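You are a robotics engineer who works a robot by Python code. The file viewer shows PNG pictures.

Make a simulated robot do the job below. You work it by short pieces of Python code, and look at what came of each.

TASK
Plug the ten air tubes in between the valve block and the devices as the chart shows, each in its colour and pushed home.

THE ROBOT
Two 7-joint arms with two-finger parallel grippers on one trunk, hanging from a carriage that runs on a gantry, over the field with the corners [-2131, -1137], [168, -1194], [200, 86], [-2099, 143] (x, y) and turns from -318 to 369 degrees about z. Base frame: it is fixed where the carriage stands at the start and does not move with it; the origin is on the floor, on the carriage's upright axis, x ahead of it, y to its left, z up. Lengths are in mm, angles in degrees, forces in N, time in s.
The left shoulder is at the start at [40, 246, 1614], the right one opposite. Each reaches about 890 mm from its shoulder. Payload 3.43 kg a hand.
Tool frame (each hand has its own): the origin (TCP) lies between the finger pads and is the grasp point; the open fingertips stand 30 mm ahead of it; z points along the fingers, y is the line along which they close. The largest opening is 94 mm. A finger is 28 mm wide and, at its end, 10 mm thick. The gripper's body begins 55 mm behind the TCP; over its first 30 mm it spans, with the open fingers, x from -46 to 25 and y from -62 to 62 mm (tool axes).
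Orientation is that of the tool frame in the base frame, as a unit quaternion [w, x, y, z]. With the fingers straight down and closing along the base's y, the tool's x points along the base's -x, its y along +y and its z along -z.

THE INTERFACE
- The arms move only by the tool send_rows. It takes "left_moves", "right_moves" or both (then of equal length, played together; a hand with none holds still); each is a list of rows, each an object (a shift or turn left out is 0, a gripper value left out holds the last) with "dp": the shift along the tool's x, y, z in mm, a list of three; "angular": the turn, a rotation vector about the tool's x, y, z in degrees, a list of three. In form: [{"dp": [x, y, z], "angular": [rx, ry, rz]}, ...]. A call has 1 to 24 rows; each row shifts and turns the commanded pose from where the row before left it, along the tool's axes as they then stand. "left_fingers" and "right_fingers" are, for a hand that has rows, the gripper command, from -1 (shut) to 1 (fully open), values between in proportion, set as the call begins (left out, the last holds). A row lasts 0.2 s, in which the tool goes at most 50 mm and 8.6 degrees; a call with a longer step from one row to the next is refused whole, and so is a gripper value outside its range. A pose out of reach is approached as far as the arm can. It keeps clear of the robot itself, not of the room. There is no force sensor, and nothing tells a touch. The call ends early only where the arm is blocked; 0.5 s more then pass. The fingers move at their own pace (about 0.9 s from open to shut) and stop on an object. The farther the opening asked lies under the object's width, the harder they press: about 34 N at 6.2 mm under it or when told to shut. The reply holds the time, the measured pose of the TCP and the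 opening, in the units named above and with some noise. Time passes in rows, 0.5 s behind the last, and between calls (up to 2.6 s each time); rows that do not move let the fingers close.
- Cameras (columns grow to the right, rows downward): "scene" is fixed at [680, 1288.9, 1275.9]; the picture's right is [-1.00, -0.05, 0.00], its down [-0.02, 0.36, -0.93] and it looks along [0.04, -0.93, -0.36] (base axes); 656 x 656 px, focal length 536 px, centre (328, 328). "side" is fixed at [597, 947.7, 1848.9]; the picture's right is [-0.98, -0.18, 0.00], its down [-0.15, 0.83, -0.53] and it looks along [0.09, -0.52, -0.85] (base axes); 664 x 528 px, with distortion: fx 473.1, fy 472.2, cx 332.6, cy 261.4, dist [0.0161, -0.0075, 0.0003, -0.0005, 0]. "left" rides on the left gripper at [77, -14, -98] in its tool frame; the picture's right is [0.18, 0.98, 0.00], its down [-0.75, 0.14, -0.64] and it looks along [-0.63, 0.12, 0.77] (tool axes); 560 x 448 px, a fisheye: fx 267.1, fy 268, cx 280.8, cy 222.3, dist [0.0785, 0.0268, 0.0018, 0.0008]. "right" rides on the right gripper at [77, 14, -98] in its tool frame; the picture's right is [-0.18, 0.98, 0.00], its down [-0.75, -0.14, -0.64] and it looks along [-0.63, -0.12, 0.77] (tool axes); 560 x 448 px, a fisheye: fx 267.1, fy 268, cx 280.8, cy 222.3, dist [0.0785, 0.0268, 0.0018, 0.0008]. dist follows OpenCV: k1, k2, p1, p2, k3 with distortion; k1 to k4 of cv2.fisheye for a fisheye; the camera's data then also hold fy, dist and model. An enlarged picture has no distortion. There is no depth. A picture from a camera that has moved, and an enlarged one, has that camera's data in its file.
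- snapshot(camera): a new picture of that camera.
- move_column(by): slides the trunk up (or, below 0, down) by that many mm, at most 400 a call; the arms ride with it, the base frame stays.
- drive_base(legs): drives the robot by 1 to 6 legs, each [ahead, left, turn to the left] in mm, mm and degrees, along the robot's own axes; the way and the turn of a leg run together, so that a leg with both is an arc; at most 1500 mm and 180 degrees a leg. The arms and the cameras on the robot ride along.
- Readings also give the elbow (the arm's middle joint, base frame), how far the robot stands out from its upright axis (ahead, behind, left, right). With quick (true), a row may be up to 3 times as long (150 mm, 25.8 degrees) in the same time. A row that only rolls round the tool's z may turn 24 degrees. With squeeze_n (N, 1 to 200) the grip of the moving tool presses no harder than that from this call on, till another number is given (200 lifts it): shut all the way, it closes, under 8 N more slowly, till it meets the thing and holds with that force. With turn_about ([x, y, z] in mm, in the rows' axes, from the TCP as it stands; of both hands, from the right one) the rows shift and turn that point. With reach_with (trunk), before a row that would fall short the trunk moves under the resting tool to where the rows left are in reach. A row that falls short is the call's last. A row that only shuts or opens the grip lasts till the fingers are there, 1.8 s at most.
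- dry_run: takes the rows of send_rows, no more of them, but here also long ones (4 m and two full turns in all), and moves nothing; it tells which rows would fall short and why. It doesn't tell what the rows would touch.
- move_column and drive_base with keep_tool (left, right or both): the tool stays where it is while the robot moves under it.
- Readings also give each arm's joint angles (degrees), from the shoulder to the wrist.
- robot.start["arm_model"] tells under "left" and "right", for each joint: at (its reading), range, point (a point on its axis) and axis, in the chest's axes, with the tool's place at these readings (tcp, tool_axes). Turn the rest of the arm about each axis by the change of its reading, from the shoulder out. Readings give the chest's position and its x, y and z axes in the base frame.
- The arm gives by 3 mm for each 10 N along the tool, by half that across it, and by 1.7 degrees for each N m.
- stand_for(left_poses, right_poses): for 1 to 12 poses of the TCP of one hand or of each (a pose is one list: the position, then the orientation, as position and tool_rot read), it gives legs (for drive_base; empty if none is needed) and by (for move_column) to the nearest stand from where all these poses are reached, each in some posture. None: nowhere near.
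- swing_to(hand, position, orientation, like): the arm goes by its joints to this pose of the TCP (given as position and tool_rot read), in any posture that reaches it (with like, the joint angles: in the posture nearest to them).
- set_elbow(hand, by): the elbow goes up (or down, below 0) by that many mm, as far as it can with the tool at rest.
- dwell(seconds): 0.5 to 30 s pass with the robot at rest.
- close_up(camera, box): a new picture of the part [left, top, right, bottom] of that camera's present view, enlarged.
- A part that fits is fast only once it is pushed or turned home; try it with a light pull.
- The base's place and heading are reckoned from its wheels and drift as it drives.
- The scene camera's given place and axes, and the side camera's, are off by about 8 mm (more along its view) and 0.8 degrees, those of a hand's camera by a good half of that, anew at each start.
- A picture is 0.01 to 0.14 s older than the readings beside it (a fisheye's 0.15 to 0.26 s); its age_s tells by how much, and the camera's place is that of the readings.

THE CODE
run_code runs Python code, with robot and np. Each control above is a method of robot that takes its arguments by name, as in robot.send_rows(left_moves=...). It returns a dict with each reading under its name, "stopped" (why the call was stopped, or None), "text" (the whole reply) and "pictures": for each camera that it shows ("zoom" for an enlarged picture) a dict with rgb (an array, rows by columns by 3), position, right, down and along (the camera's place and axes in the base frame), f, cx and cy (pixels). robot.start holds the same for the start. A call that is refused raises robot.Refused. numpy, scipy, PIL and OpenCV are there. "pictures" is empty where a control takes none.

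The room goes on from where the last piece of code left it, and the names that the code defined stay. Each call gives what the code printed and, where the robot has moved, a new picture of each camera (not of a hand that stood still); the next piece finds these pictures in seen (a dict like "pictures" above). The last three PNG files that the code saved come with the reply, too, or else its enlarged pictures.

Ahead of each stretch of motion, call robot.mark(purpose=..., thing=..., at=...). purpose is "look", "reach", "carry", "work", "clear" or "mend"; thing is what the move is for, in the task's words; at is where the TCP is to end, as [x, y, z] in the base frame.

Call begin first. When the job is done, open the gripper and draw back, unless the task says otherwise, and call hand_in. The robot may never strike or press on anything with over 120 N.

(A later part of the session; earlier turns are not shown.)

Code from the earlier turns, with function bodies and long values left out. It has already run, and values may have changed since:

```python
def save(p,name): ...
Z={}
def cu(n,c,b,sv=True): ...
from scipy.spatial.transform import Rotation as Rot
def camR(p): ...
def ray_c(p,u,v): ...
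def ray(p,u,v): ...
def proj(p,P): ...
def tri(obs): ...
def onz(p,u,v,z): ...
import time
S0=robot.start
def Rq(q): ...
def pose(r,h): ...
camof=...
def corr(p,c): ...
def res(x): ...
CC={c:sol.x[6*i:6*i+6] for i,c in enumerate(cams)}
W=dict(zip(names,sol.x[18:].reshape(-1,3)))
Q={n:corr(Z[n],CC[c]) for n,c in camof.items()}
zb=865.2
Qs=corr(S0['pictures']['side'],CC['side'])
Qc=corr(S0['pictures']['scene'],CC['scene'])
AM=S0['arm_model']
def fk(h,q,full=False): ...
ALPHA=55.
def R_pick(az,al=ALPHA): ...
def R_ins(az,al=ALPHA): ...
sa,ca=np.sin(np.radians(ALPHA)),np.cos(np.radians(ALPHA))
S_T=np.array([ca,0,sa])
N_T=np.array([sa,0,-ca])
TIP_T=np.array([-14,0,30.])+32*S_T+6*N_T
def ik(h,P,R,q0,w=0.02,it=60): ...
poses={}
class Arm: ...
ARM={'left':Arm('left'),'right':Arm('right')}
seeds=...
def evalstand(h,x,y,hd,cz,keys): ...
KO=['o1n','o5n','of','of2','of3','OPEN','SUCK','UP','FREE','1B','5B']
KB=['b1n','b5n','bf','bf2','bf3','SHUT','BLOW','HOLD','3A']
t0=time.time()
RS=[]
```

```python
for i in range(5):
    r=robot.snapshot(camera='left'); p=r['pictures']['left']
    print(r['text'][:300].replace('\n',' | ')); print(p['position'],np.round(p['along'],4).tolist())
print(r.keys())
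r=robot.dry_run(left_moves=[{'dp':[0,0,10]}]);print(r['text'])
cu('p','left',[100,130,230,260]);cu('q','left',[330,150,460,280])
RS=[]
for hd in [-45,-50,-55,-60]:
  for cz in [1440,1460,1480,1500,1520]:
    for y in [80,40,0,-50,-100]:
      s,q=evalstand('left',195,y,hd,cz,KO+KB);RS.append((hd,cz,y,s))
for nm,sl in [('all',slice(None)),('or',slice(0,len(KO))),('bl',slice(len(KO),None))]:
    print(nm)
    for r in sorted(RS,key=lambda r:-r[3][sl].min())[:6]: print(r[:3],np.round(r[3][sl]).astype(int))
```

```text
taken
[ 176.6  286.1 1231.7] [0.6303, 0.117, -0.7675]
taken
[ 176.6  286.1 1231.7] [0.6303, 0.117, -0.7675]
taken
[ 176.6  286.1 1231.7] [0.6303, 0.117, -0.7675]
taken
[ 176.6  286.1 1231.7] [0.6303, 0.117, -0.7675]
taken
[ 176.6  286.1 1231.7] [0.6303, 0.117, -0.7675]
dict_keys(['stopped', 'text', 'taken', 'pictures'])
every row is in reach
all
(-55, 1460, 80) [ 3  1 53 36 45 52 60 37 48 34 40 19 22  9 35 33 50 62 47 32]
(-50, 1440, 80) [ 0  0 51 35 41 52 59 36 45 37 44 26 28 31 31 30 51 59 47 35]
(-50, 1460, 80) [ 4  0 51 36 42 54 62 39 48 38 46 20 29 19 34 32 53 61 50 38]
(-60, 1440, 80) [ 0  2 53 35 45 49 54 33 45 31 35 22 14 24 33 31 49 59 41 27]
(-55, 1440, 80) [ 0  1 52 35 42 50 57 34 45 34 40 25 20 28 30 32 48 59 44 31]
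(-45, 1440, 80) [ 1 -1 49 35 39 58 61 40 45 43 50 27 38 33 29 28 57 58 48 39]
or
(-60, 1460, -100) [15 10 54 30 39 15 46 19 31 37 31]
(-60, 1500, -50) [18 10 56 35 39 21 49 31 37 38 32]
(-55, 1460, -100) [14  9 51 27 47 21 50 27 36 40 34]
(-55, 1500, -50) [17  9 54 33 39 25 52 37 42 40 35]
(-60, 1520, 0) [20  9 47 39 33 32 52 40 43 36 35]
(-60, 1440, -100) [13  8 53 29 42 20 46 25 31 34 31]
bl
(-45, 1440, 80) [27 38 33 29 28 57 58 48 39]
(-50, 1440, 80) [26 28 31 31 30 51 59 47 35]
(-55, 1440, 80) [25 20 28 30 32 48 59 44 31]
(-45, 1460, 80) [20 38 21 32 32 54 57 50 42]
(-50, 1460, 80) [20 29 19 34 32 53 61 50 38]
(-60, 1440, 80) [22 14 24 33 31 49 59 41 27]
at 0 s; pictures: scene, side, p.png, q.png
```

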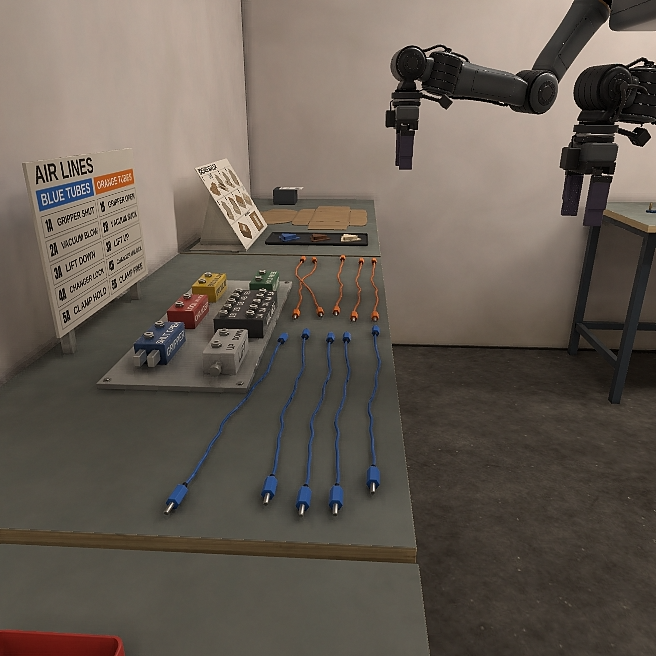

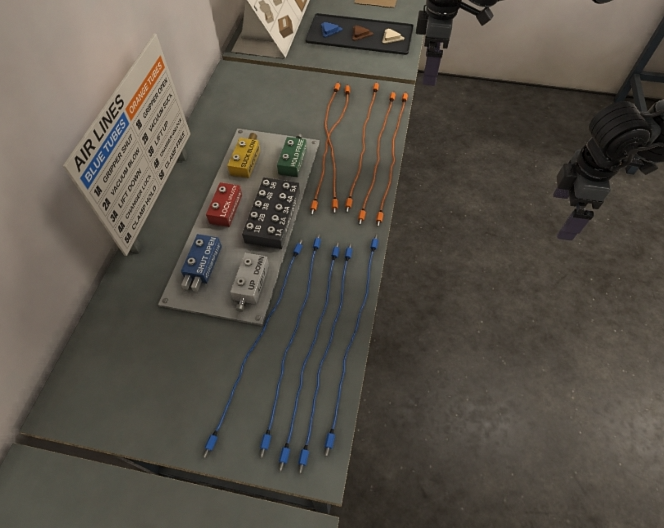

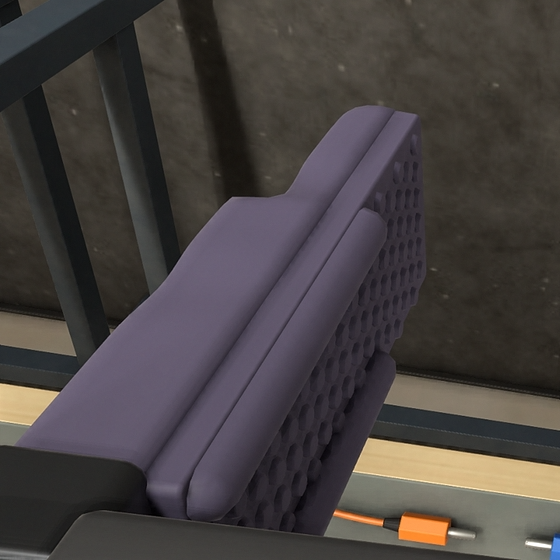

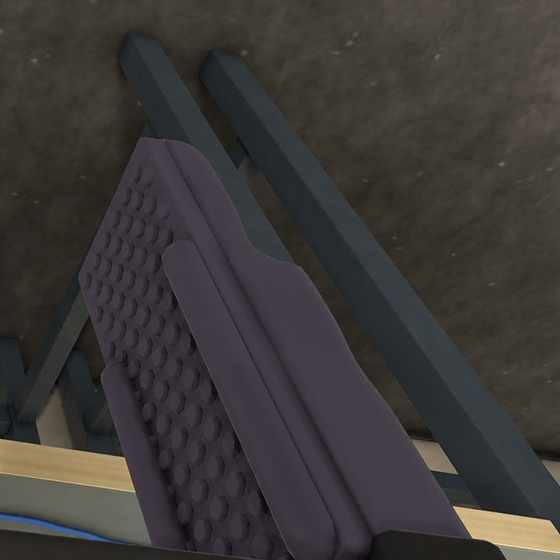

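```python
LOG=[]
def show(r):
    LOG.append({k:v for k,v in r.items() if k!='pictures'})
    print('t',r['t'],'stopped',r['stopped'],'pos',r['left_position'],'q',r['left_tool_rot'],'w',r['left_width'],'J',r['left_joint angles'],'chest',r.get('chest position'))
R=R_pick(90);g=np.array([731,185,865.])-R@TIP_T
robot.mark(purpose='reach',thing='orange tube, first end',at=g.tolist())
r=robot.drive_base(legs=[[190,-20,0],[0,0,-55]]);print(r['text'])
r=robot.move_column(by=-115);show(r);print(r['text'])
```

```text
t: 3.9
left_position: [580.5, -59.1, 1132.5]
left_tool_rot: [0.0, 0.466, 0.885, 0.0]
left_width: 94.2
left_joint angles: [-29.8, -4.2, 9.3, 127.9, 7.1, -97.9, -17.2]
left_elbow: [319.4, 194.5, 1304.4]
right_position: [474.9, -486.7, 1194.7]
right_tool_rot: [0.001, 0.466, 0.885, 0.001]
right_width: 93.9
right_joint angles: [28.2, -9.6, -26.8, 73.6, 20.6, -103.7, 7.9]
right_elbow: [170.9, -305.1, 1336.1]
trunk travel left (down, up): [-767.0, 14.0]
robot x, y, heading: [193.9, -18.9, -55.8]
stands out: [591.0, 170.0, 361.0, 312.0]
chest position: [192.2, -19.7, 1614.5]
chest axes: [[0.565, -0.8251, 0.0001], [0.8251, 0.565, -0.0002], [0.0002, 0.0002, 1.0]]
t 5.9 stopped None pos [581.6, -59.7, 1017.6] q [0.0, 0.466, 0.885, 0.0] w 94.2 J [-29.8, -4.2, 9.3, 127.9, 7.5, -97.9, -17.5] chest [191.9, -19.5, 1499.5]
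t: 5.9
left_position: [581.6, -59.7, 1017.6]
left_tool_rot: [0.0, 0.466, 0.885, 0.0]
left_width: 94.2
left_joint angles: [-29.8, -4.2, 9.3, 127.9, 7.5, -97.9, -17.5]
left_elbow: [317.7, 189.4, 1187.8]
right_position: [474.5, -486.7, 1079.3]
right_tool_rot: [0.001, 0.466, 0.885, 0.0]
right_width: 93.9
right_joint angles: [28.2, -9.5, -27.0, 73.6, 21.1, -103.7, 7.6]
right_elbow: [171.1, -300.6, 1219.5]
trunk travel left (down, up): [-652.0, 129.0]
robot x, y, heading: [193.9, -18.9, -55.8]
stands out: [591.0, 170.0, 362.0, 312.0]
chest position: [191.9, -19.5, 1499.5]
chest axes: [[0.5651, -0.8251, 0.0001], [0.8251, 0.5651, 0.0], [0.0, 0.0001, 1.0]]
at 6 s; pictures: scene, right, left, side
```

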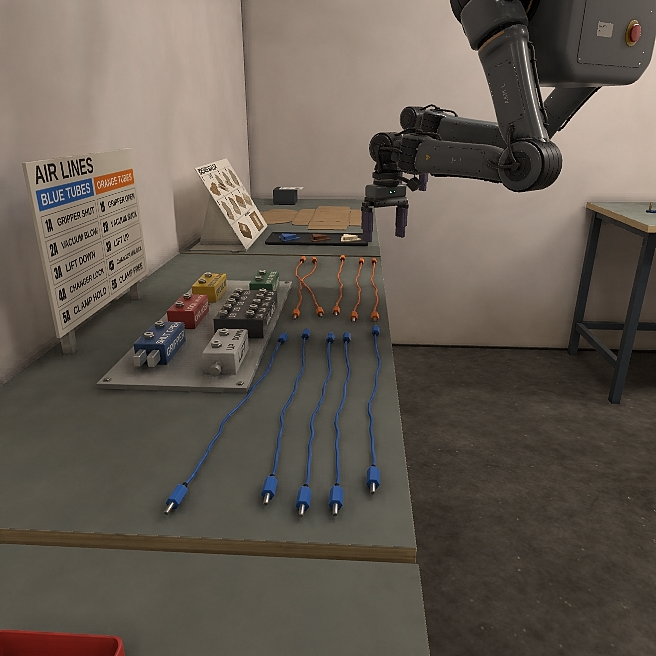

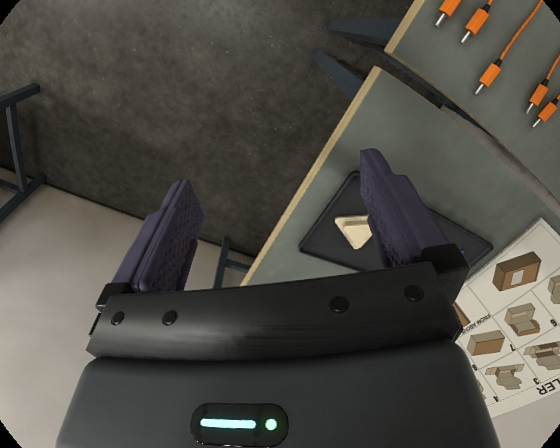

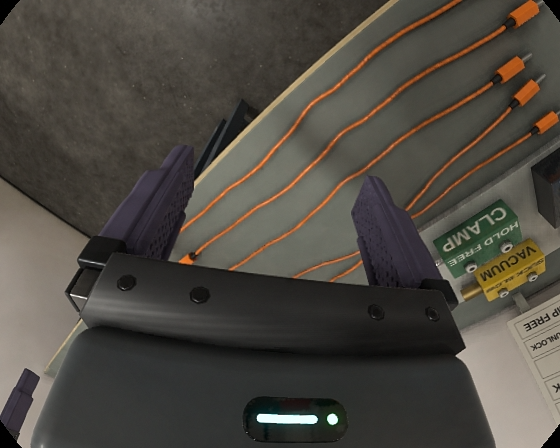

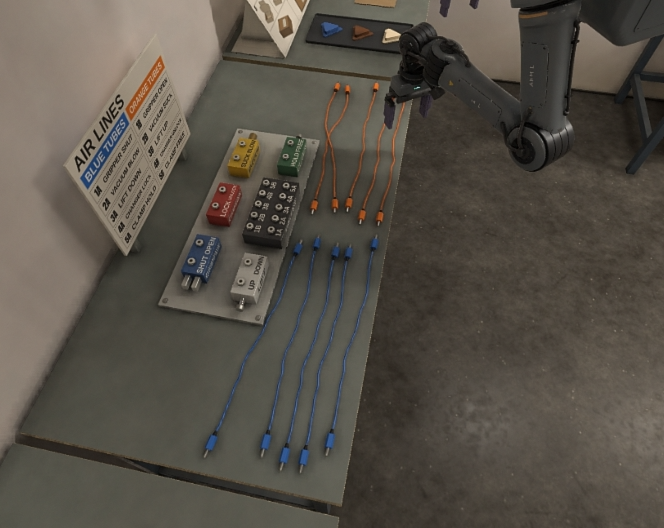

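```python
print(seen['side']['position'],seen['scene']['position'],seen['left']['position'])
POSE={}
cur=LOG[-1]
def cul(n,b,sv=True):
    p=cu(n,'left',b,sv);POSE[n]=LOG[-1];return p
cul('L1a',[440,195,555,310]);cul('L1b',[455,0,560,140]);cu('L1c','scene',[335,160,445,270])
def smooth_path(pts,n=400,rad=40):
    pts=[np.array(p,float) for p in pts];out=[pts[0]]
    for i in range(1,len(pts)-1):
        a,b,c=pts[i-1],pts[i],pts[i+1];la,lc=np.linalg.norm(a-b),np.linalg.norm(c-b)
        p0=b+(a-b)/la*min(rad,la*0.5);p1=b+(c-b)/lc*min(rad,lc*0.5)
        for t in np.linspace(0,1,12): out.append((1-t)**2*p0+2*t*(1-t)*b+t*t*p1)
    out.append(pts[-1]);out=np.array(out);s=np.r_[0,np.cumsum(np.linalg.norm(np.diff(out,axis=0),axis=1))]
    if s[-1]<1e-9: return np.repeat(out[:1],n,0)
    u=np.linspace(0,s[-1],n);return np.c_[[np.interp(u,s,out[:,j]) for j in range(3)]].T
def rows_of(P0_,R0_,seq):
    rows=[];p,R=P0_,R0_
    for p1,R1 in seq:
        rows.append({'dp':(R.T@(p1-p)).tolist(),'angular':np.degrees(Rot.from_matrix(R.T@R1).as_rotvec()).tolist()});p,R=p1,R1
    return rows
def plan(P0_,R0_,pts,Rfun,v=40,wmax=8.0,off=np.zeros(3),rad=40,ease=True,nmin=1):
    # pts: way of the tool point 'off'; Rfun(u): orientation along it
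    n=400;C=smooth_path([P0_+R0_@off]+list(pts),n,rad);u=np.linspace(0,1,n);Rs=np.array([Rfun(x) for x in u]);T=C-Rs@off
    dl=np.linalg.norm(np.diff(T,axis=0),axis=1)/v;da=np.degrees(Rot.from_matrix(Rs[:-1].transpose(0,2,1)@Rs[1:]).magnitude())/wmax
    c=np.r_[0,np.cumsum(np.maximum(dl,da)+1e-9)];N=max(nmin,int(np.ceil(c[-1]+(1 if ease and c[-1]>2 else 0))))
    wts=np.ones(N)
    if ease and N>3: wts[0]=wts[-1]=0.5
    ui=np.interp(np.cumsum(wts)/wts.sum()*c[-1],c,u)
    seq=[]
    for x in ui:
        R=Rfun(x);seq.append((np.array([np.interp(x,u,C[:,j]) for j in range(3)])-R@off,R))
    return seq
def slerp(Ra,Rb,u0=0,u1=1):
    rv=Rot.from_matrix(Ra.T@Rb).as_rotvec()
    return lambda u: Ra@Rot.from_rotvec(rv*np.clip((u-u0)/(u1-u0),0,1)).as_matrix()
CP,CR=pose(cur,'left')
R=R_pick(88);hov=np.array([731,185,865+45.])-R@TIP_T
print(np.degrees(Rot.from_matrix(CR.T@R).as_rotvec()))
seq=plan(CP,CR,[hov+[0,-30,50],hov],slerp(CR,R,0,0.9));print(len(seq))
print(robot.dry_run(left_moves=rows_of(CP,CR,seq))['text'])
poses['x']=(hov,R);print(evalstand('left',192,-19.5,-55.6,1499.5,['x','o1n','o5n','of','of2','5B','OPEN']))
```

```text
[ 597.   947.7 1848.9] [ 680.  1288.9 1275.9] [ 527.1   -2.3 1117.5]
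[-17.5  53.1  33.6]
10
left hand would fall short: row 1, 2, 3, 4, 5, 6, 7, 8, 9 (row 1: the arm would meet the robot's body; short by 4.0 mm and 1.0 degrees; another posture of the arm reaches the last pose; with reach_with the robot looks for a place from which the rows are in reach)
(array([ 3.6, 15. ,  6.3, 52.9, 34.5, 36.3, 35. ]), array([[ -17.7,   30.8,   -1.8,   84.4,   -3.3, -111.4,  -33.6],
       [  -2. ,   31.3,    2.5,   56.6,  -41.1, -100. ,   -5.3],
       [ -27. ,   25.7,   -7.6,   88.3,   -3.1, -108.7,  -21. ],
       [  29.2,   53.9,  -92.6,   54.9,   19.2,   33.6, -118. ],
       [  34.7,   58.4, -106. ,   69.1,   13. ,   39.1, -137.5],
       [ -21.6,   13.3,   46. ,   87.9,  -17.9,  -45.3,   37.9],
       [ -27.7,   63.3,   -8.3,   37. ,  -11.7,    8.8,   99.5]]))
at 6 s; pictures: scene, side, L1a.png, L1b.png, L1c.png
```

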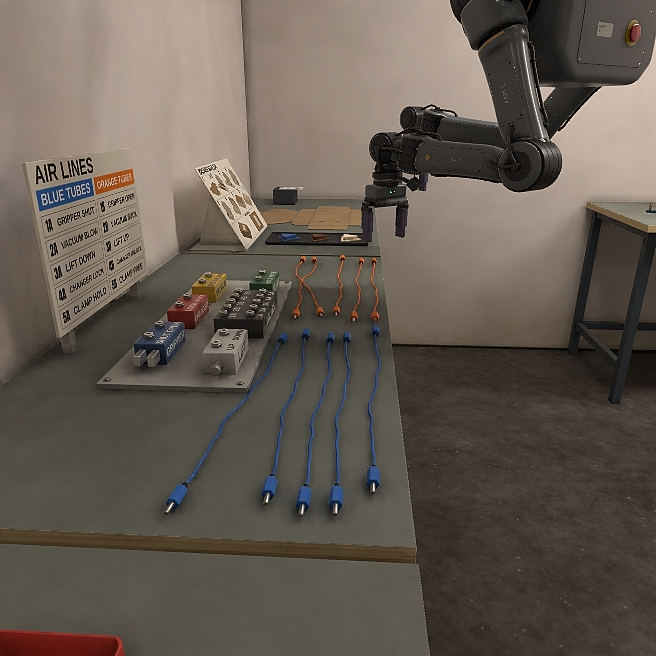

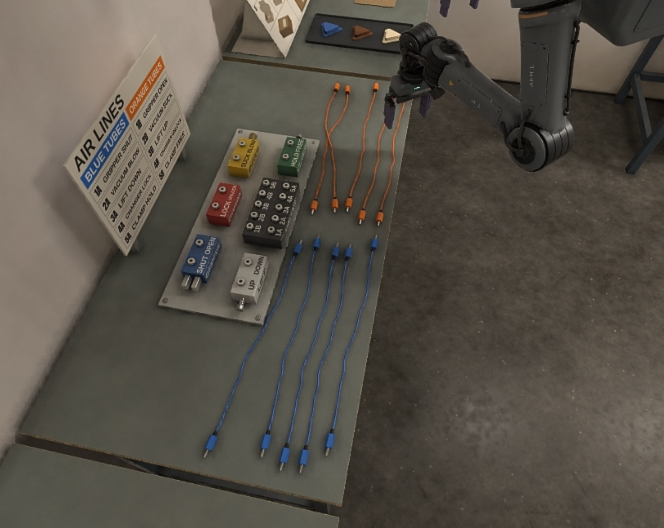

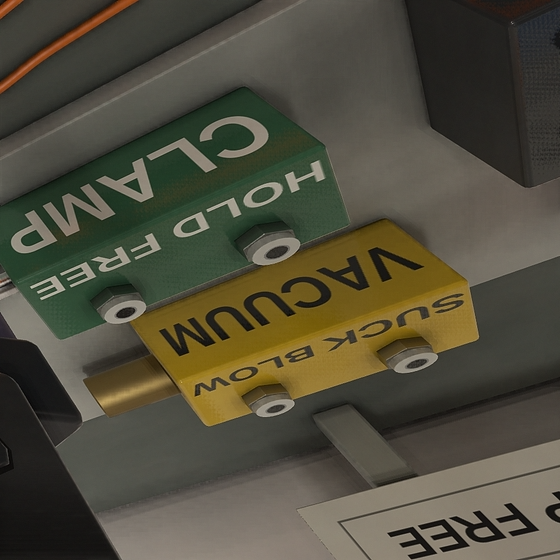

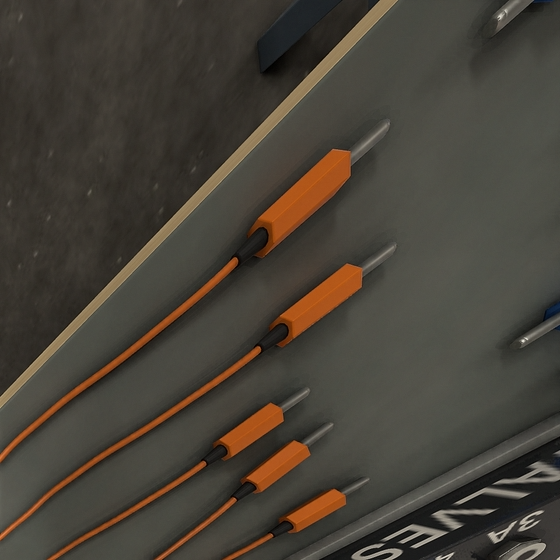

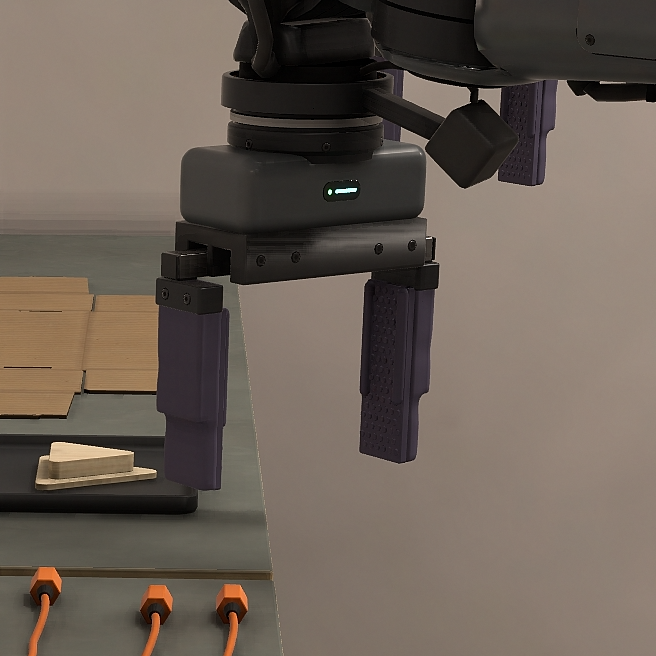

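```python
rng=np.random.default_rng(0)
def family(P,R,x=192,y=-19.5,hd=-55.6,cz=1499.5,n=80,h='left'):
    A=ARM[h];Rb=Rot.from_euler('z',hd,degrees=True).as_matrix();c=np.array([x,y,cz])
    q0=rng.uniform([-60,-10,-120,20,-80,-100,-100],[100,100,120,130,80,60,100],(n,7))
    q,e,m=A.ik(np.tile(Rb.T@(P-c),(n,1)),np.tile(Rb.T@R,(n,1,1)),q0,it=50,null=0.0)
    q=q[e<0.5];m=m[e<0.5]
    if len(q)==0: return q,m,q
    el=A.fk(q)[2][:,3]
    return q,m,el
for nm,t,al in [('o2',(731,185),55),('o1',(788,200),55),('o5',(613,208),55),('o5',(613,208),50)]:
    R=R_pick(90,al);P=np.array([*t,865.])-R@TIP_T
    q,m,el=family(P,R,n=200);o=np.argsort(q[:,4]);print(nm,al,len(q))
    for i in o[::max(1,len(o)//9)]: print('  ',q[i],round(m[i]),el[i])
```

```text
o2 55 127
   [   1.8   22.9   14.5   50.5  -84.  -112.4   32.9] 0 [  80.1  385.4 -307.8]
   [  47.4   38.5 -120.    53.1  -79.8   -7.    83.9] 4 [ 237.   436.1 -202.2]
   [  -4.1   23.7   11.2   60.6  -64.4 -109.    15.8] 6 [  48.3  388.2 -309. ]
   [ -10.9   26.7    2.1   70.6  -26.5 -105.9  -14. ] 9 [  13.4  399.6 -302.5]
   [ 60.8   0.5 147.   72.4   4.3  35.4 149.6] 0 [ 322.8  266.4 -188. ]
   [ -12.    29.7   -7.8   72.4    4.4 -105.4  -36.7] 10 [   8.6  410.4 -296.3]
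   [ 51.3  -7.4 123.4  69.3  34.5  30.7 172. ] 0 [ 293.8  228.5 -225.8]
   [ 51.2  -7.4 123.3  69.3  34.5  30.7 172. ] 0 [ 293.8  228.5 -225.9]
   [  22.1   -5.2   59.8   52.    81.7  -10.7 -149.2] 2 [ 182.4  242.2 -308.9]
   [   4.    31.   -41.5   50.5   84.  -112.4 -100. ] 0 [  84.5  403.2 -298.5]
o1 55 156
   [ 32.6  38.4 -72.5  28.4 -84.  -41.   54.5] 0 [ 200.9  433.2 -234.3]
   [ 37.5  37.8 -91.2  30.3 -82.7 -25.9  60.2] 1 [ 214.   429.4 -227.8]
   [ 11.1  34.8  -8.5  38.6 -75.2 -91.   29. ] 9 [ 124.3  435.6 -269.7]
   [  53.2   32.  -147.    44.9  -67.1   15.5   83.7] 0 [ 261.4  411.5 -198.5]
   [  -4.3   31.2    0.8   59.9  -27.5 -100.3  -16.7] 15 [  49.4  422.2 -291. ]
   [ 59.    8.2 147.   62.5   2.9  39.9 143.7] 0 [ 311.9  311.2 -193.9]
   [ 56.3   5.2 138.   61.7  15.8  39.1 153.9] 9 [ 306.2  297.9 -205.5]
   [ 49.6   1.9 121.1  57.6  38.   34.4 172. ] 0 [ 286.8  284.  -231.1]
   [  36.2    2.4   88.9   44.5   67.5   14.9 -160.3] 12 [ 239.6  291.8 -271.7]
   [  24.3    8.8   45.4   30.5   82.6  -24.6 -137.9] 1 [ 196.2  320.  -293.1]
o5 55 99
   [  39.7   42.4 -111.5   74.5  -84.   -17.7  103.4] 0 [ 203.3  453.3 -214.9]
   [ -21.3   13.1   14.6   81.1  -61.5 -115.    17.1] 0 [ -51.1  330.6 -316.7]
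   [ -26.2   20.6    1.9   86.9  -28.1 -109.8   -4.7] 5 [ -71.6  366.3 -298.1]
   [ -26.7   26.9  -10.2   88.3    3.3 -108.7  -25.2] 6 [ -69.6  394.6 -285.8]
   [ 58.3 -12.7 147.   88.3   8.2  23.3 162.3] 0 [ 310.4  188.1 -198.2]
   [ 57.3 -14.1 144.6  88.2  11.1  23.1 164.2] 2 [ 306.3  181.3 -201.5]
   [ 52.2 -19.3 133.8  87.4  23.1  21.4 172. ] 0 [ 285.4  155.6 -217.5]
   [ -23.4   32.1  -23.3   86.4   32.2 -110.1  -44. ] 5 [ -50.1  415.9 -280.7]
   [ -15.6   36.5  -39.9   81.3   61.1 -114.9  -62.9] 0 [ -13.5  431.8 -280.1]
o5 50 107
   [  35.    48.6 -101.9   80.4  -84.   -25.   101.9] 0 [ 176.5  480.  -206.1]
   [ -22.3   10.6   20.5   84.2  -70.5 -113.4   20.3] 2 [ -58.6  319.2 -317.3]
   [ -29.8   20.6    4.    91.9  -24.4 -106.1   -9.3] 9 [ -90.2  367.4 -290. ]
   [ -30.6   25.4   -4.9   92.8    0.6 -105.4  -25.4] 10 [ -89.5  389.  -280.3]
   [ 60.  -12.5 147.   92.7   9.7  15.7 161.2] 0 [ 316.5  189.3 -189.9]
   [ 60.  -12.5 147.   92.7   9.7  15.7 161.2] 0 [ 316.5  189.3 -189.9]
   [ 56.1 -17.3 138.8  92.3  18.7  14.6 167. ] 5 [ 300.5  165.2 -203.2]
   [ 52.  -21.  130.9  91.7  26.6  13.  172. ] 0 [ 283.1  146.9 -216.3]
   [ -24.2   34.1  -26.4   88.7   49.4 -108.6  -57.1] 6 [ -52.7  424.5 -274.5]
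   [   4.1  -22.    52.3   81.2   81.4  -21.9 -153.4] 1 [  82.2  142.1 -321.1]
at 6 s; pictures: none, as the robot has not moved
```

```python
ARM['left'].rg[5,0]=-100
seeds=np.array([[20,40,0,80,0,-60,0],[40,70,-60,80,0,0,0],[-10,20,10,70,-20,-80,0],[30,60,50,80,0,-40,-60],[-20,40,-10,60,0,-40,60.]])
for k,az in [('OPEN',25),('UP',40),('1B',15),('UNLOCK',10)]:
    R=R_ins(az);poses[k]=(W[k]-[0,0,16]-R@TIP_T,R)
for k,t in [('o2n',(731,185)),('o4n',(660,211))]:
    R=R_pick(90);poses[k]=(np.array([*t,865+20])-R@TIP_T,R)
KO=['o1n','o2n','o4n','o5n','of','of2','of3','OPEN','SUCK','UP','FREE','1B','5B','UNLOCK']
RS=[];t0=time.time()
for hd in [-30,-45,-56,-70,-85,-100]:
  for cz in [1400,1450,1500,1550,1600]:
    for y in [80,-20,-100,-180,-260]:
      s,q=evalstand('left',190,y,hd,cz,KO);RS.append((hd,cz,y,s))
print(KO,time.time()-t0)
for nm,sl in [('all',slice(None)),('picks',slice(0,7))]:
    print(nm)
    for r in sorted(RS,key=lambda r:-r[3][sl].min())[:12]: print(r[:3],np.round(r[3]).astype(int))
print('here')
for r in RS:
    if r[0]==-56 and r[2] in(-20,-100): print(r[:3],np.round(r[3]).astype(int))
```

```text
['o1n', 'o2n', 'o4n', 'o5n', 'of', 'of2', 'of3', 'OPEN', 'SUCK', 'UP', 'FREE', '1B', '5B', 'UNLOCK'] 5.9769957065582275
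all
(-85, 1450, -20) [19 17 19 18 27 30 20 25 37 27 18 26 21 39]
(-100, 1450, 80) [26 24 26 24 20 20 15 22 33 23 15 17 15 33]
(-85, 1550, 80) [23 13 14 14 32 40 20 23 43 41 33 26 23 42]
(-100, 1500, 80) [25 24 25 24 29 24 24 11 35 24 17 19 16 35]
(-85, 1500, 80) [13 11 12 13 44 43 31 38 39 39 27 22 21 38]
(-70, 1450, -100) [13 10 11 12 41 38 27 23 43 31 24 36 29 46]
(-85, 1400, -20) [18 15 17 16 21 28  9 26 37 25 19 27 22 38]
(-85, 1450, 80) [10  8 10 11 43 46 25 40 38 37 26 21 20 37]
(-70, 1500, -20) [10  8  9  9 50 42 35 35 45 39 31 31 27 45]
(-85, 1400, -100) [31 29 31 28 10 16  8  6 37 13 20 23 24 33]
(-100, 1400, 80) [28 25 26 23 11 15  6 21 33 22 20 17 16 34]
(-70, 1400, -100) [ 9  5  8  8 40 37 20 40 43 32 25 36 30 46]
picks
(-100, 1500, 80) [25 24 25 24 29 24 24 11 35 24 17 19 16 35]
(-70, 1450, -180) [ 22  19  22  21  29  34  29 -55  46 -14  22  31  34  44]
(-85, 1450, -100) [ 30  28  30  28  19  20  20 -30  39   6  15  24  24  32]
(-85, 1500, -20) [ 21  19  20  19  32  31  27 -11  38  27  20  28  22  41]
(-85, 1500, -100) [ 29  27  30  28  27  24  17 -57  40 -29  16  25  25  32]
(-70, 1400, -180) [ 20  17  21  20  23  34  18 -24  39  18  27  33  28  40]
(-85, 1450, -20) [19 17 19 18 27 30 20 25 37 27 18 26 21 39]
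(-100, 1500, -20) [ 36  36  37  34  24  19  16 -56  33 -26  12  21  18  24]
(-100, 1450, 80) [26 24 26 24 20 20 15 22 33 23 15 17 15 33]
(-56, 1450, -260) [  20   14   18   18   42   32   23 -131   48  -61   31   39   38   36]
(-85, 1450, -180) [  41   40   43   40   17   14   17 -101   32  -86   16   12   26   20]
(-70, 1500, -180) [ 27  21  24  23  33  32  14 -88  47 -43  23  31  35  31]
here
(-56, 1400, -20) [-11 -13  -8   0  49  28  39  48  46  40  37  36  37  45]
(-56, 1400, -100) [  0 -17 -15   0  49  24  44  50  47  45  34  40  36  49]
(-56, 1450, -20) [ 1 -1  1  2 51 30 46 52 52 40 40 35 36 50]
(-56, 1450, -100) [ 4  2  2  3 51 27 47 39 50 47 38 39 35 50]
(-56, 1500, -20) [ 2  2  3  4 52 35 40 42 55 42 45 37 38 51]
(-56, 1500, -100) [12  5  5  6 54 33 29 10 50 47 40 41 35 50]
(-56, 1550, -20) [21  2  5  5 27 38 14  9 52 46 49 40 42 48]
(-56, 1550, -100) [ 28  12   8   9  28  38 -10 -33  50  26  41  44  40  40]
(-56, 1600, -20) [-17  22  17  18 -28  19 -44 -39  34  31  55  44  43  26]
(-56, 1600, -100) [-11  29  22  24 -24  18 -56 -67  30 -26  46  38  41 -10]
at 6 s; pictures: none, as the robot has not moved
```

```python
RS=[]
for hd in [-80,-85,-90]:
  for cz in [1460,1480,1500]:
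    for y in [-20,10,40]:
      s,q=evalstand('left',192,y,hd,cz,KO);RS.append((hd,cz,y,s))
for r in sorted(RS,key=lambda r:-r[3].min())[:10]: print(r[:3],np.round(r[3]).astype(int))
s,q=evalstand('left',192,-20,-85,1470,KO)
for k,a,b in zip(KO,s,q):print(k,round(a),b)
RS=[]
for hd in [-20,-30,-40,-50,-60,-70]:
  for cz in [1380,1410,1440,1470,1500]:
      s,q=evalstand('left',195,80,hd,cz,KB);RS.append((hd,cz,80,s))
print(KB)
for r in sorted(RS,key=lambda r:-r[3].min())[:6]: print(r[:3],np.round(r[3]).astype(int))
```

```text
(-90, 1500, 40) [20 18 19 19 33 32 29 25 36 30 20 23 19 38]
(-90, 1480, 10) [22 20 22 20 28 28 24 19 35 26 17 24 19 38]
(-85, 1460, -20) [20 17 19 18 28 31 22 25 36 27 18 26 21 39]
(-90, 1480, 40) [19 17 19 18 31 31 24 27 35 29 19 22 18 37]
(-90, 1460, 10) [22 20 21 20 26 27 20 23 35 25 17 23 18 37]
(-90, 1460, 40) [19 16 18 17 29 30 20 27 35 29 19 22 18 36]
(-85, 1480, -20) [20 18 19 19 30 31 25 16 37 27 19 27 21 40]
(-85, 1500, 10) [18 16 17 17 35 35 30 23 37 32 21 25 20 40]
(-85, 1480, 10) [17 15 17 16 34 35 25 29 37 31 21 25 20 39]
(-80, 1500, -20) [16 14 16 15 38 38 31 18 39 34 23 28 23 42]
o1n 20 [  4.9  68.9 -85.2  66.2 -64.   -4.5  83.9]
o2n 17 [  7.3  72.5 -86.5  82.1 -66.5  -9.   95.5]
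o4n 19 [  1.9  70.7 -85.2  91.9 -64.8 -15.2 105.5]
o5n 18 [  3.4  64.6 -87.3  91.8 -65.6 -17.6 111.2]
of 29 [-25.2  66.8 -63.4  62.9  54.8  24.1 -99.7]
of2 31 [ -17.6   70.6  -80.7   75.    53.1   31.9 -121.8]
of3 23 [ -39.    53.3  -46.2   40.6   60.7   55.8 -103.1]
OPEN 23 [-40.8  33.1 100.2  24.9 -25.2 -24.3  39.4]
SUCK 37 [-22.7  13.6  85.3  73.9 -27.6 -44.6  34.4]
UP 27 [ -38.9   61.6 -110.3   49.1   26.9  -20.8 -122.6]
FREE 18 [-32.   -4.5  64.5 102.7 -14.8 -50.8  45.7]
1B 26 [-33.3   3.2 101.6  71.9 -35.3 -36.6  39.8]
5B 21 [-27.7  -2.3  93.3  87.5 -37.2 -40.7  36.6]
UNLOCK 39 [-24.6  16.4  96.9  64.  -26.9 -42.5  30.6]
['b1n', 'b5n', 'bf', 'bf2', 'bf3', 'SHUT', 'BLOW', 'HOLD', '3A']
(-50, 1440, 80) [26 28 31 21 18 51 45 34 37]
(-40, 1440, 80) [25 39 32 15 17 55 46 35 42]
(-60, 1440, 80) [22 14 24 33 23 46 46 35 27]
(-30, 1440, 80) [19 32 26 14 16 47 38 35 46]
(-50, 1410, 80) [35 27 37 20 12 46 41 32 33]
(-60, 1410, 80) [28 11 36 35 23 41 43 32 28]
at 6 s; pictures: none, as the robot has not moved
```

```python
def Rz(a): return Rot.from_euler('z',a,degrees=True).as_matrix()
def R_gen(yaw,pitch):
    # camera side points to azimuth yaw; pitch +55 = pick, -35 = insertion
    return R_pick(yaw,pitch)
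print(np.abs(R_gen(180,-35)-R_ins(0)).max())
def cyc(keys,n=6):
    out=[]
    for a,b in zip(keys[:-1],keys[1:]):
        for u in np.linspace(0,1,n+1)[1:]:
            v=np.array(a)*(1-u)+np.array(b)*u;R=R_gen(v[3],v[4]);out.append((v[:3]+[0,0,70*np.sin(np.pi*u)]-R@TIP_T,R))
    return out
def simstands(stands,keys,n=5):
    A=ARM['left'];sd=np.array([[20,40,0,80,0,-60,0],[10,70,-80,80,-60,0,90],[-10,20,10,70,-20,-80,0],[20,0,80,60,60,-20,-120.]]);ns=len(sd)
    Rb=np.repeat([Rz(s[2]) for s in stands],ns,0);c=np.repeat([[s[0],s[1],s[3]] for s in stands],ns,0)
    q=np.tile(sd,(len(stands),1));v=np.array(keys[0],float);R=R_gen(v[3],v[4]);seq=[(v[:3]-R@TIP_T,R)]+cyc(keys,n);M=[];Qs_=[]
    for i,(P,R) in enumerate(seq):
        q,e,m=A.ik(np.einsum('nji,nj->ni',Rb,P-c),Rb.transpose(0,2,1)@R,q,it=50 if i==0 else 14)
        M.append(np.where(e<1,m,-e));Qs_.append(q)
    M=np.array(M).T.reshape(len(stands),ns,-1);b=M.min(2).argmax(1);Qs_=np.array(Qs_).transpose(1,0,2).reshape(len(stands),ns,-1,7)
    return M[np.arange(len(stands)),b],Qs_[np.arange(len(stands)),b]
stands=[(192,y,hd,cz) for hd in [-45,-56,-70,-85,-100] for cz in [1450,1500,1550,1600] for y in [80,-20,-100,-180]]
t0=time.time()
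for a1,a2 in [(0,0),(-45,45),(-45,0),(0,45),(-90,90)]:
    def ins(k,az): return [*(W[k]-[0,0,16]),180+az,-35]
    keys=[[731,185,865,90,55],ins('4B',a1),[790,-190,865,260,55],ins('UNLOCK',a2),[613,208,865,90,55],ins('1B',a1),[720,-80,865,245,55],ins('OPEN',max(a2,25)),[660,211,865,90,55]]
    M,QQ=simstands(stands,keys)
    o=np.argsort(-M.min(1))[:4];print(a1,a2,round(time.time()-t0))
    for i in o: print('  ',stands[i],round(M[i].min()),np.round(M[i][::5]).astype(int),QQ[i][0],QQ[i][5],QQ[i][10])
```

```text
1.2246467991473532e-16
0 0 1
   (192, -180, -45, 1450) -15 [  2  41   8  52 -15  33  11 -14   0] [  47.6   54.7 -112.    68.4  -81.6  -25.5   76.3] [ 18.2  92.3 -91.1  81.6   8.8 -13.4 131. ] [  7.6  40.4   4.8  40.7 -75.9  11.9 159.7]
   (192, -100, -70, 1450) -16 [ 11  11 -16   7  12   2  -1  15  15] [ 21.6  69.6 -95.   79.5 -73.  -17.7  88.5] [ -13.8   91.8 -100.7   84.8   35.8  -26.9  160.5] [ 156.2  147.  -137.5   56.9  -74.1   11.   164.8]
   (192, -20, -45, 1500) -26 [-26  46   2  56   0  44  13  37  -4] [  45.3   25.6 -105.3   33.   -84.   -22.2   68.9] [ 16.8  78.4 -72.7  84.   -6.2 -29.4 126.2] [ 36.1  27.8 -40.8  13.2 -54.9  33.4 169.7]
   (192, -20, -56, 1500) -30 [ 2 32 13 42  1 28 11 40 -3] [  44.8   39.9 -113.9   52.2  -81.6  -11.    82.2] [  8.2  86.4 -82.3  86.7   5.8 -28.7 139.9] [ 16.1  29.1  26.   21.9 -71.1  -7.7 144.1]
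-45 45 3
   (192, -100, -45, 1450) -16 [-2 57 10 45 -5 44 11 29 -9] [  56.1   43.7 -122.4   65.9  -84.   -15.5   82.8] [ 17.9  88.6 -90.1  71.3  18.   16.5  95.3] [ 12.6  32.6   8.9  42.5 -74.3   0.3 161.6]
   (192, -100, -56, 1450) -27 [  3  39   8  45 -21  25  11  34 -27] [  46.3   57.3 -113.7   73.6  -81.1  -17.7   86.4] [ -0.8  88.4 -99.6  66.3  45.2   9.3 114.9] [ -4.6  33.6  26.4  51.9 -75.3   2.5 163.8]
   (192, -20, -56, 1550) -36 [ 10  29  24  30  -9  25   6 -13   1] [  5.6  29.6 -11.3  41.8 -59.4 -90.2  21.5] [  1.6  20.9  93.2  48.7 -54.9 -49.7 -33.1] [ 34.2  11.6 107.5  29.4  14.5 -76.4  28.4]
   (192, -20, -56, 1500) -37 [ 2 53 14 42  1 37 11 35  0] [  44.8   39.9 -113.9   52.2  -81.6  -11.    82.2] [  0.6  83.8 -87.2  69.6  31.1   6.  106.1] [ 15.1  30.2  19.5  24.3 -69.9  -1.8 148.4]
-45 0 4
   (192, -180, -45, 1450) -15 [  2  52   9  52 -15  13  12 -14   0] [  47.6   54.7 -112.    68.4  -81.6  -25.5   76.3] [  7.4  84.7 -91.4  55.8  32.3  24.9 105.1] [  7.3  41.1   2.8  41.7 -74.8  13.8 161. ]
   (192, -20, -56, 1450) -20 [  1  50   9  36  -2  33   9  36 -20] [  55.3   46.6 -122.7   69.4  -83.3   -8.2   90.4] [ 11.6  92.7 -97.5  79.6  30.3   5.1 105.3] [  4.7  26.6  28.9  50.1 -74.5  -9.8 162.6]
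   (192, -20, -56, 1500) -25 [ 2 53 14 40  1 37 11 40 -3] [  44.8   39.9 -113.9   52.2  -81.6  -11.    82.2] [  0.6  83.8 -87.2  69.6  31.1   6.  106.1] [ 15.1  30.2  19.5  24.3 -69.9  -1.8 148.4]
   (192, -20, -45, 1500) -26 [-26  67   2  56   0  53  13  37  -4] [  45.3   25.6 -105.3   33.   -84.   -22.2   68.9] [ 15.2  79.7 -78.7  70.6   8.8   9.5  89.4] [ 35.2  28.4 -40.   15.  -54.6  32.6 170.3]
0 45 5
   (192, -100, -70, 1450) -16 [ 11  11 -16   9  12   2  -1  14  15] [ 21.6  69.6 -95.   79.5 -73.  -17.7  88.5] [ -13.8   91.8 -100.7   84.8   35.8  -26.9  160.5] [ 156.2  147.  -137.5   56.9  -74.1   11.   164.8]
   (192, -100, -45, 1450) -17 [-2 43  8 45 -5 40 10 29 -9] [  56.1   43.7 -122.4   65.9  -84.   -15.5   82.8] [ 24.1  90.6 -87.3  88.9  -0.5 -22.3 129.3] [ 13.   31.5  12.2  41.4 -75.7  -2.8 159.8]
   (192, -20, -56, 1550) -33 [ 10  28  25  30  -9  34  14 -12   1] [  5.6  29.6 -11.3  41.8 -59.4 -90.2  21.5] [ -7.6   4.9  65.3  75.8 -16.5 -40.4   8.6] [ 34.7  12.7 108.5  27.8  19.  -75.4  23.9]
   (192, 80, -70, 1550) -40 [  8  25  25  38 -33  27  11  30 -21] [  30.1    8.8   88.3   24.9   76.3    8.4 -135.4] [ 34.    3.3 121.6  81.6  -0.6 -46.5 -61.6] [ 35.4  17.2 121.8  29.9  25.5 -71.9  17.6]
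-90 90 7
   (192, 80, -70, 1500) -123 [  4  31  16 -28 -95  12 -38 -49 -84] [  43.5   43.2 -114.4   53.5  -79.9   -0.4   88.9] [-16.2  71.9 -82.   39.3  52.7  35.7  97.7] [  6.5  26.4  39.6  33.3 -67.6  -9.1 150.9]
   (192, -100, -45, 1500) -137 [  -9  -13   23  -65  -38  -70    4 -110  -33] [  -6.8   31.9   -8.7   68.7  -22.9 -100.   -19.3] [  24.4   42.7   91.9   19.2   -0.   -85.8 -130.9] [ 42.1  12.2 100.4  29.   55.5 -77.3  -8.4]
   (192, -100, -56, 1550) -144 [  10  -61   21  -88    6 -132   11 -144   11] [   3.9   12.1   15.6   35.6   74.2  -57.4 -114.7] [  11.5   44.1  108.7   19.6   -0.1  -84.8 -135.8] [ 30.9  19.8 111.8  24.5  32.  -78.9   8.7]
   (192, 80, -56, 1500) -144 [   7    6   29  -51 -121   13    2  -56 -107] [  39.7   -5.9   84.6   40.    77.4   18.  -147.3] [  26.1   21.5   96.4   53.4   -5.4  -93.8 -119.7] [ 46.9   5.8 108.8  35.5  40.2 -69.6   8.7]
at 6 s; pictures: none, as the robot has not moved
```

```python
SD=rng.uniform([-40,0,-120,30,-70,-90,-150],[70,90,120,110,70,50,150],(14,7))
def simcarry(stands,keys,n=8,h='left',sd=SD):
    A=ARM[h];ns=len(sd)
    Rb=np.repeat([Rz(s[2]) for s in stands],ns,0);c=np.repeat([[s[0],s[1],s[3]] for s in stands],ns,0)
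    q=np.tile(sd,(len(stands),1));v=np.array(keys[0],float);R=R_gen(v[3],v[4]);seq=[(v[:3]-R@TIP_T,R)]+cyc(keys,n);M=[];Qs_=[]
    for i,(P,R) in enumerate(seq):
        q0=q;q,e,m=A.ik(np.einsum('nji,nj->ni',Rb,P-c),Rb.transpose(0,2,1)@R,q,it=45 if i==0 else 11,null=0.5 if i==0 else 0.25)
        m=np.where(e<1,m,-e)
        if i: m=np.where(np.abs(q-q0).max(1)>40,np.minimum(m,-1),m)
        M.append(m);Qs_.append(q)
    M=np.array(M).T.reshape(len(stands),ns,-1);b=M.min(2).argmax(1);Qs_=np.array(Qs_).transpose(1,0,2).reshape(len(stands),ns,-1,7)
    return M[np.arange(len(stands)),b].min(1),Qs_[np.arange(len(stands)),b]
def ins(k,az): return [*(W[k]-[0,0,16]),180+az,-35]
stands=[(192,y,hd,cz) for hd in [-30,-45,-56,-70,-85] for cz in [1400,1470,1540] for y in [80,-20,-120,-220]]
cases={'n4B0':[[731,185,865,90,55],ins('4B',0)],'n4B-40':[[731,185,865,90,55],ins('4B',-40)],'n5_1B0':[[613,208,865,90,55],ins('1B',0)],'n5_1B-30':[[613,208,865,90,55],ins('1B',-30)],
'fUNL0':[[790,-190,865,260,55],ins('UNLOCK',0)],'fUNL40':[[790,-190,865,260,55],ins('UNLOCK',40)],'fOPEN':[[720,-80,865,245,55],ins('OPEN',30)],'fFREE':[[680,-200,865,245,55],ins('FREE',20)]}
t0=time.time();TB={k:simcarry(stands,v) for k,v in cases.items()};print(time.time()-t0,list(cases))
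for i,s in enumerate(stands): print(s[1:],' '.join(f"{TB[k][0][i]:5.0f}({TB[k][1][i][0][2]:4.0f})" for k in cases))
```

```text
5.770522356033325 ['n4B0', 'n4B-40', 'n5_1B0', 'n5_1B-30', 'fUNL0', 'fUNL40', 'fOPEN', 'fFREE']
(80, -30, 1400)   -32(  83)   -46(  83)    -9(-147)    -9(-147)    14(  48)    10(  94)   -79(  -3)    11(-109)
(-20, -30, 1400)    -9(  52)   -30( 140)    -4(-144)    -4(-144)     7(  55)     0(-104)    -5( -29)     7(-108)
(-120, -30, 1400)   -21(-136)     2( 133)    -6(-143)    -6(-143)   -19(  68)   -28(-104)     1( -40)    -3(-109)
(-220, -30, 1400)   -15(-126)     1( 125)   -16(-135)   -16(-135)   -19( -14)   -23( -14)   -44( -61)   -36( -26)
(80, -30, 1470)   -33( 122)     0( 141)   -71(-134)   -71(-134)   -22(  73)   -19(  73)     5(  58)    10(  54)
(-20, -30, 1470)    -8(  66)     3( 136)   -15(-137)   -15(-137)    15(  85)    19(  85)    -9( -72)     6(-113)
(-120, -30, 1470)   -24(  37)     5( 131)    -8(-132)    -8( 142)    14(  69)     9(  69)   -18(  71)     0(-115)
(-220, -30, 1470)     2(-102)     2(-102)     0(-119)    -8( -13)    12(  77)    13(  77)   -84(  89)     1( -36)
(80, -30, 1540)   -28( -48)   -28( -48)   -56( -47)   -53( -47)   -72(  76)   -72(  76)   -31(  70)   -46(-112)
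(-20, -30, 1540)     4( -47)     4( -47)   -11(  39)   -12(  39)   -42(  79)   -42(  79)   -28(  73)   -10(  70)
(-120, -30, 1540)     7( -36)     8( -36)     1( -33)     1( -33)   -23(  81)   -25(  81)   -65(  75)     5(  68)
(-220, -30, 1540)    12( -29)    -9( -61)    10( -27)   -49( -36)   -42(  84)   -37(  84)  -139(  78)   -14(  74)
(80, -45, 1400)   -12(  76)     3( 141)     0(-140)     0(-140)   -65(  94)     3( -96)   -52(  -1)    16(-101)
(-20, -45, 1400)   -11(-138)     6( 136)    -1(-138)    -1(-138)   -91(  31)    -7( -94)   -12(  -3)     7( -99)
(-120, -45, 1400)     5( 130)     1( 130)     4( 141)     4( 141)   -15(  17)   -51(  17)     4(   2)   -26( -97)
(-220, -45, 1400)    19( 125)    15( 125)    12( 134)    12( 134)    -2(  12)    -5(  12)   -12( -14)   -35(   6)
(80, -45, 1470)     3(  84)     2( 142)    -5(-135)    -5(-135)    10(  66)     6(  66)   -23(   7)    13(-106)
(-20, -45, 1470)    -5(  64)     3( 137)     0(-130)     0(-130)     2(  73)     0(-100)     4( -13)     6(-105)
(-120, -45, 1470)     1(-116)     1(-116)     1(-122)     1(-122)   -25(  82)    -7( -99)     8( -27)    -8(-105)
(-220, -45, 1470)     6(-100)     6(-100)     6(-105)   -10(   9)     3( -15)     2( -15)   -54( -60)    -6(  -7)
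(80, -45, 1540)    -2( 131)   -17( 145)     2(  71)    -2(  71)   -24(  90)   -26(  89)    10(  88)    11(-104)
(-20, -45, 1540)     2(  92)     0( 139)     1(-117)     1(-117)    10(  93)    10(  93)     7(  85)     7(-109)
(-120, -45, 1540)     4( -76)     6( -24)     5(-107)     5(-107)    11(  93)    10(  99)   -40(  89)     4( -40)
(-220, -45, 1540)    13( -73)    13( -73)    12( -87)   -86(  16)   -20( 101)   -15( 101)  -102(  95)    -1( -50)
(80, -56, 1400)    -8(-137)     5( 139)     1(-135)     1(-135)   -93(  95)     1( -89)   -53(  17)    13( -94)
(-20, -56, 1400)    13( 133)    13( 133)     2( 145)     2( 145)   -47(  34)   -34( -86)     0( -61)     5( -90)
(-120, -56, 1400)    18( 129)    18( 129)     8( 139)     8( 139)   -11(  33)     0( -67)    -6(  20)   -37( -64)
(-220, -56, 1400)    16( 128)    20( 127)     6( 135)   -28( 135)     2(  32)     1( -51)   -24(  12)     3( -12)
(80, -56, 1470)     0(  83)    -2( 142)     2(-129)     2(-129)   -13( 104)     5( -94)    -2(  13)    14( -99)
(-20, -56, 1470)     2( 137)     1(-120)     3(-123)     3(-123)   -58( 107)    -4( -92)     5(   6)     3( -98)
(-120, -56, 1470)    14( 133)     5(-108)     7( 140)     7( 140)    -3(  29)     1(  29)     9(  -3)   -33(  14)
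(-220, -56, 1470)    14( 132)    13( -90)    10( -86)   -33( -86)     5(  11)     5(  11)   -62( 123)     1(  12)
(80, -56, 1540)    -1( 114)    -1( 114)     3(  75)     1(-119)    10(  98)    11(  98)     1(  87)    13(-103)
(-20, -56, 1540)     4( -95)     4( -95)     5(-113)     5(-113)    12(  95)    10(  95)    -7(  98)     6(-103)
(-120, -56, 1540)     9( -90)     9( -90)     9( -99)     6(   3)    14( 104)    11( 110)   -33( 101)     3(  -3)
(-220, -56, 1540)    19( -78)   -12( -31)    -8( -58)   -99( -31)   -27( 113)    -5( -69)  -103( 111)     9( -24)
(80, -70, 1400)     6( 136)    11( 136)     2( 145)     2( 145)   -16( -49)    10( -49)    11( -55)     9( -83)
(-20, -70, 1400)     9( 132)    15( 132)     6( 141)     6( 141)   -37(  51)    19( -45)    12( -31)    17( -58)
(-120, -70, 1400)     8( 131)    13( 131)     1( 139)     8( 139)    -9(  50)    18( -36)    20( -77)    12( -46)
(-220, -70, 1400)     2( 132)     9( 132)     3( 140)   -38( -80)     1( -17)    19( -60)   -69(  22)     2( -83)
(80, -70, 1470)     6( 141)     6( 141)     5(-119)     5(-119)   -61( 116)     4( -84)     1(  29)    12( -90)
(-20, -70, 1470)     9( 138)     9( 138)     8(-108)     8(-108)    -5(  51)     3( -80)     7( -83)     1( -87)
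(-120, -70, 1470)    11( 136)    14( -91)     4( 143)    -1( -89)     3(  43)     6( -74)   -29(  15)    -7( -69)
(-220, -70, 1470)     3( -49)    -1( -49)     4( -81)   -76( -81)     5(  25)    17( -58)  -115( -26)     2(  29)
(80, -70, 1540)     5(-107)     5(-107)     7(-112)     7(-112)    12( 100)    12( -85)     6(  -7)    13( -94)
(-20, -70, 1540)    10( -98)    10( -98)    10(-100)    11(-101)     4( 107)    10( -80)     6( -75)     3( -92)
(-120, -70, 1540)    13( -57)    18( -86)    13( -76)   -30( -76)     6( -13)    12( -65)   -69( 125)     7(  17)
(-220, -70, 1540)    16( -77)   -48(  -4)   -42( -55)  -107( -48)   -41( 137)   -15( -41)  -173( 129)    -1(  -9)
(80, -85, 1400)     3(-100)    11( 136)    -6( 142)     2( 142)   -10( -22)    31( -76)    23( -78)    28( -77)
(-20, -85, 1400)     1( -84)     9( 134)    -6( 141)     4( 141)    -4( -77)    19( -74)     9( -73)    23( -81)
(-120, -85, 1400)    -3( 136)     9( 136)   -72( 143)  -174( -76)     7( -67)     6( -67)   -30( -50)    13( -81)
(-220, -85, 1400)   -66( -91)  -102( -91)  -150( -89)  -190( -89)    -5( -39)   -12( -26)  -227(  -6)     7( -63)
(80, -85, 1470)     0(-101)    10(-102)   -12(-101)    11(-101)   -16(  71)    23( -73)    29( -71)    16( -80)
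(-20, -85, 1470)     1( 141)    15( -81)   -12( -84)    11( -88)     1(  62)    29( -60)    19( -58)    16( -67)
(-120, -85, 1470)   -10( -66)    -1( -66)    -2( -81)   -33( -75)    15( -52)    19( -47)   -58(   8)    11( -67)
(-220, -85, 1470)     9(  40)   -49( -16)   -71( -45)  -143( -45)   -96( -26)     8( -27)  -155( -19)     8( -54)
(80, -85, 1540)     0( -97)    13( -98)     0( -97)    14( -97)     3(  20)    23( -67)    30( -66)    14( -82)
(-20, -85, 1540)     3(  -3)    20( -87)     6(  26)    -1( -72)     6( -54)    30( -54)   -35( -47)    11( -75)
(-120, -85, 1540)     9(  15)   -14( -79)   -12( -61)   -74( -37)   -38( 147)    22( -32)  -122( 143)     9( -63)
(-220, -85, 1540)    -3(   1)   -88( -29)   -94( -42)  -160( -79)  -114( -10)   -58( 147)  -211( -28)    11( -39)
at 6 s; pictures: none, as the robot has not moved
```

```python
ARM['right'].rg[5,0]=-100
def tipT(al):
    s,c=np.sin(np.radians(al)),np.cos(np.radians(al));return np.array([-14,0,30.])+32*np.array([c,0,s])+6*np.array([s,0,-c])
def table(stands,cases,h,top=8):
    TB={k:simcarry(stands,v,h=h) for k,v in cases.items()};M=np.array([TB[k][0] for k in cases]).T;print(h,list(cases))
    for i in np.argsort(-M.min(1))[:top]: print('  ',stands[i][1:],' '.join(f"{TB[k][0][i]:5.0f}({TB[k][1][i][0][2]:4.0f})" for k in cases))
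    return TB
for al in [55,48]:
    def ins(k,az): return [*(W[k]-[0,0,16]),180+az,al-90]
    print('alpha',al)
    cs={'o1':[[788,200,865,90,al],ins('4B',-15)],'o2':[[731,185,865,90,al],ins('5B',-15)],'o5':[[613,208,865,90,al],ins('1B',-15)]}
    table([(192,y,hd,cz) for hd in [-30,-45,-56,-70,-85] for cz in [1500,1550,1580,1610] for y in [80,-20,-100,-180]],cs,'left')
    cs={'o1':[[788,200,865,90,al],ins('4B',20)],'o2':[[731,185,865,90,al],ins('5B',20)],'o5':[[613,208,865,90,al],ins('1B',20)]}
    table([(192,y,hd,cz) for hd in [10,25,40,55,70,85] for cz in [1350,1400,1450,1500,1550] for y in [80,-20]],cs,'right')
```

```text
alpha 55
left ['o1', 'o2', 'o5']
   (-20, -85, 1550)    16( -88)    16( -75)    15( -85)
   (-100, -70, 1500)    16( -88)    14( -92)    13( -91)
   (80, -85, 1550)    17(-112)    13( -98)    13( -96)
   (-100, -56, 1580)    14( -20)    13(-134)    12( -15)
   (-180, -56, 1500)    14( -84)    11( -93)    11( -95)
   (-20, -70, 1550)    16(-110)    11( -95)    11( -99)
   (80, -85, 1500)    13( -98)    12(-100)    10( -99)
   (-100, -70, 1550)    19( -85)    16( -86)    10( -77)
right ['o1', 'o2', 'o5']
   (-20, 55, 1550)    22(  86)    17(  72)    13(  46)
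   (80, 40, 1550)    19(  88)    19(  66)    12(  57)
   (80, 55, 1550)    15(  93)     7( 119)     6( 124)
   (-20, 55, 1500)    14( 113)     3(  71)     2( 129)
   (80, 85, 1550)     2(  39)     3(  69)     1(  67)
   (-20, 70, 1550)    17(  85)     7(  95)     0( 140)
   (-20, 85, 1350)     0( -84)    -3( -84)     6( -78)
   (80, 70, 1550)     4( 130)    -3(  64)     0( 131)
alpha 48
left ['o1', 'o2', 'o5']
   (80, -85, 1580)    23( -96)    19( -87)    20( -85)
   (80, -85, 1550)    20( -88)    18( -89)    17( -85)
   (-20, -70, 1580)    20( -89)    17( -85)    17( -86)
   (-100, -70, 1500)    22( -82)    20( -83)    16( -75)
   (80, -85, 1610)    16(  24)    22( -94)    21( -82)
   (-20, -70, 1550)    17( -86)    16( -90)    16( -91)
   (80, -85, 1500)    18( -88)    17( -90)    15( -89)
   (-100, -56, 1580)    16( -31)    17( -78)    14( -85)
right ['o1', 'o2', 'o5']
   (80, 40, 1550)    22(  67)    17(  62)    15(  38)
   (-20, 55, 1550)    21(  72)    16(  71)    11(  43)
   (-20, 70, 1550)    14(  91)     9( 126)     7(  59)
   (80, 55, 1550)    16( 111)    11( 115)     6(  75)
   (-20, 55, 1500)    10( 108)     3(  73)     4(  40)
   (80, 70, 1550)     8(  98)     2( 124)     4( 131)
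   (-20, 40, 1450)    12(  57)     2(  55)     3(  26)
   (-20, 85, 1550)    10( 104)     4( 137)     2( 145)
at 6 s; pictures: none, as the robot has not moved
```

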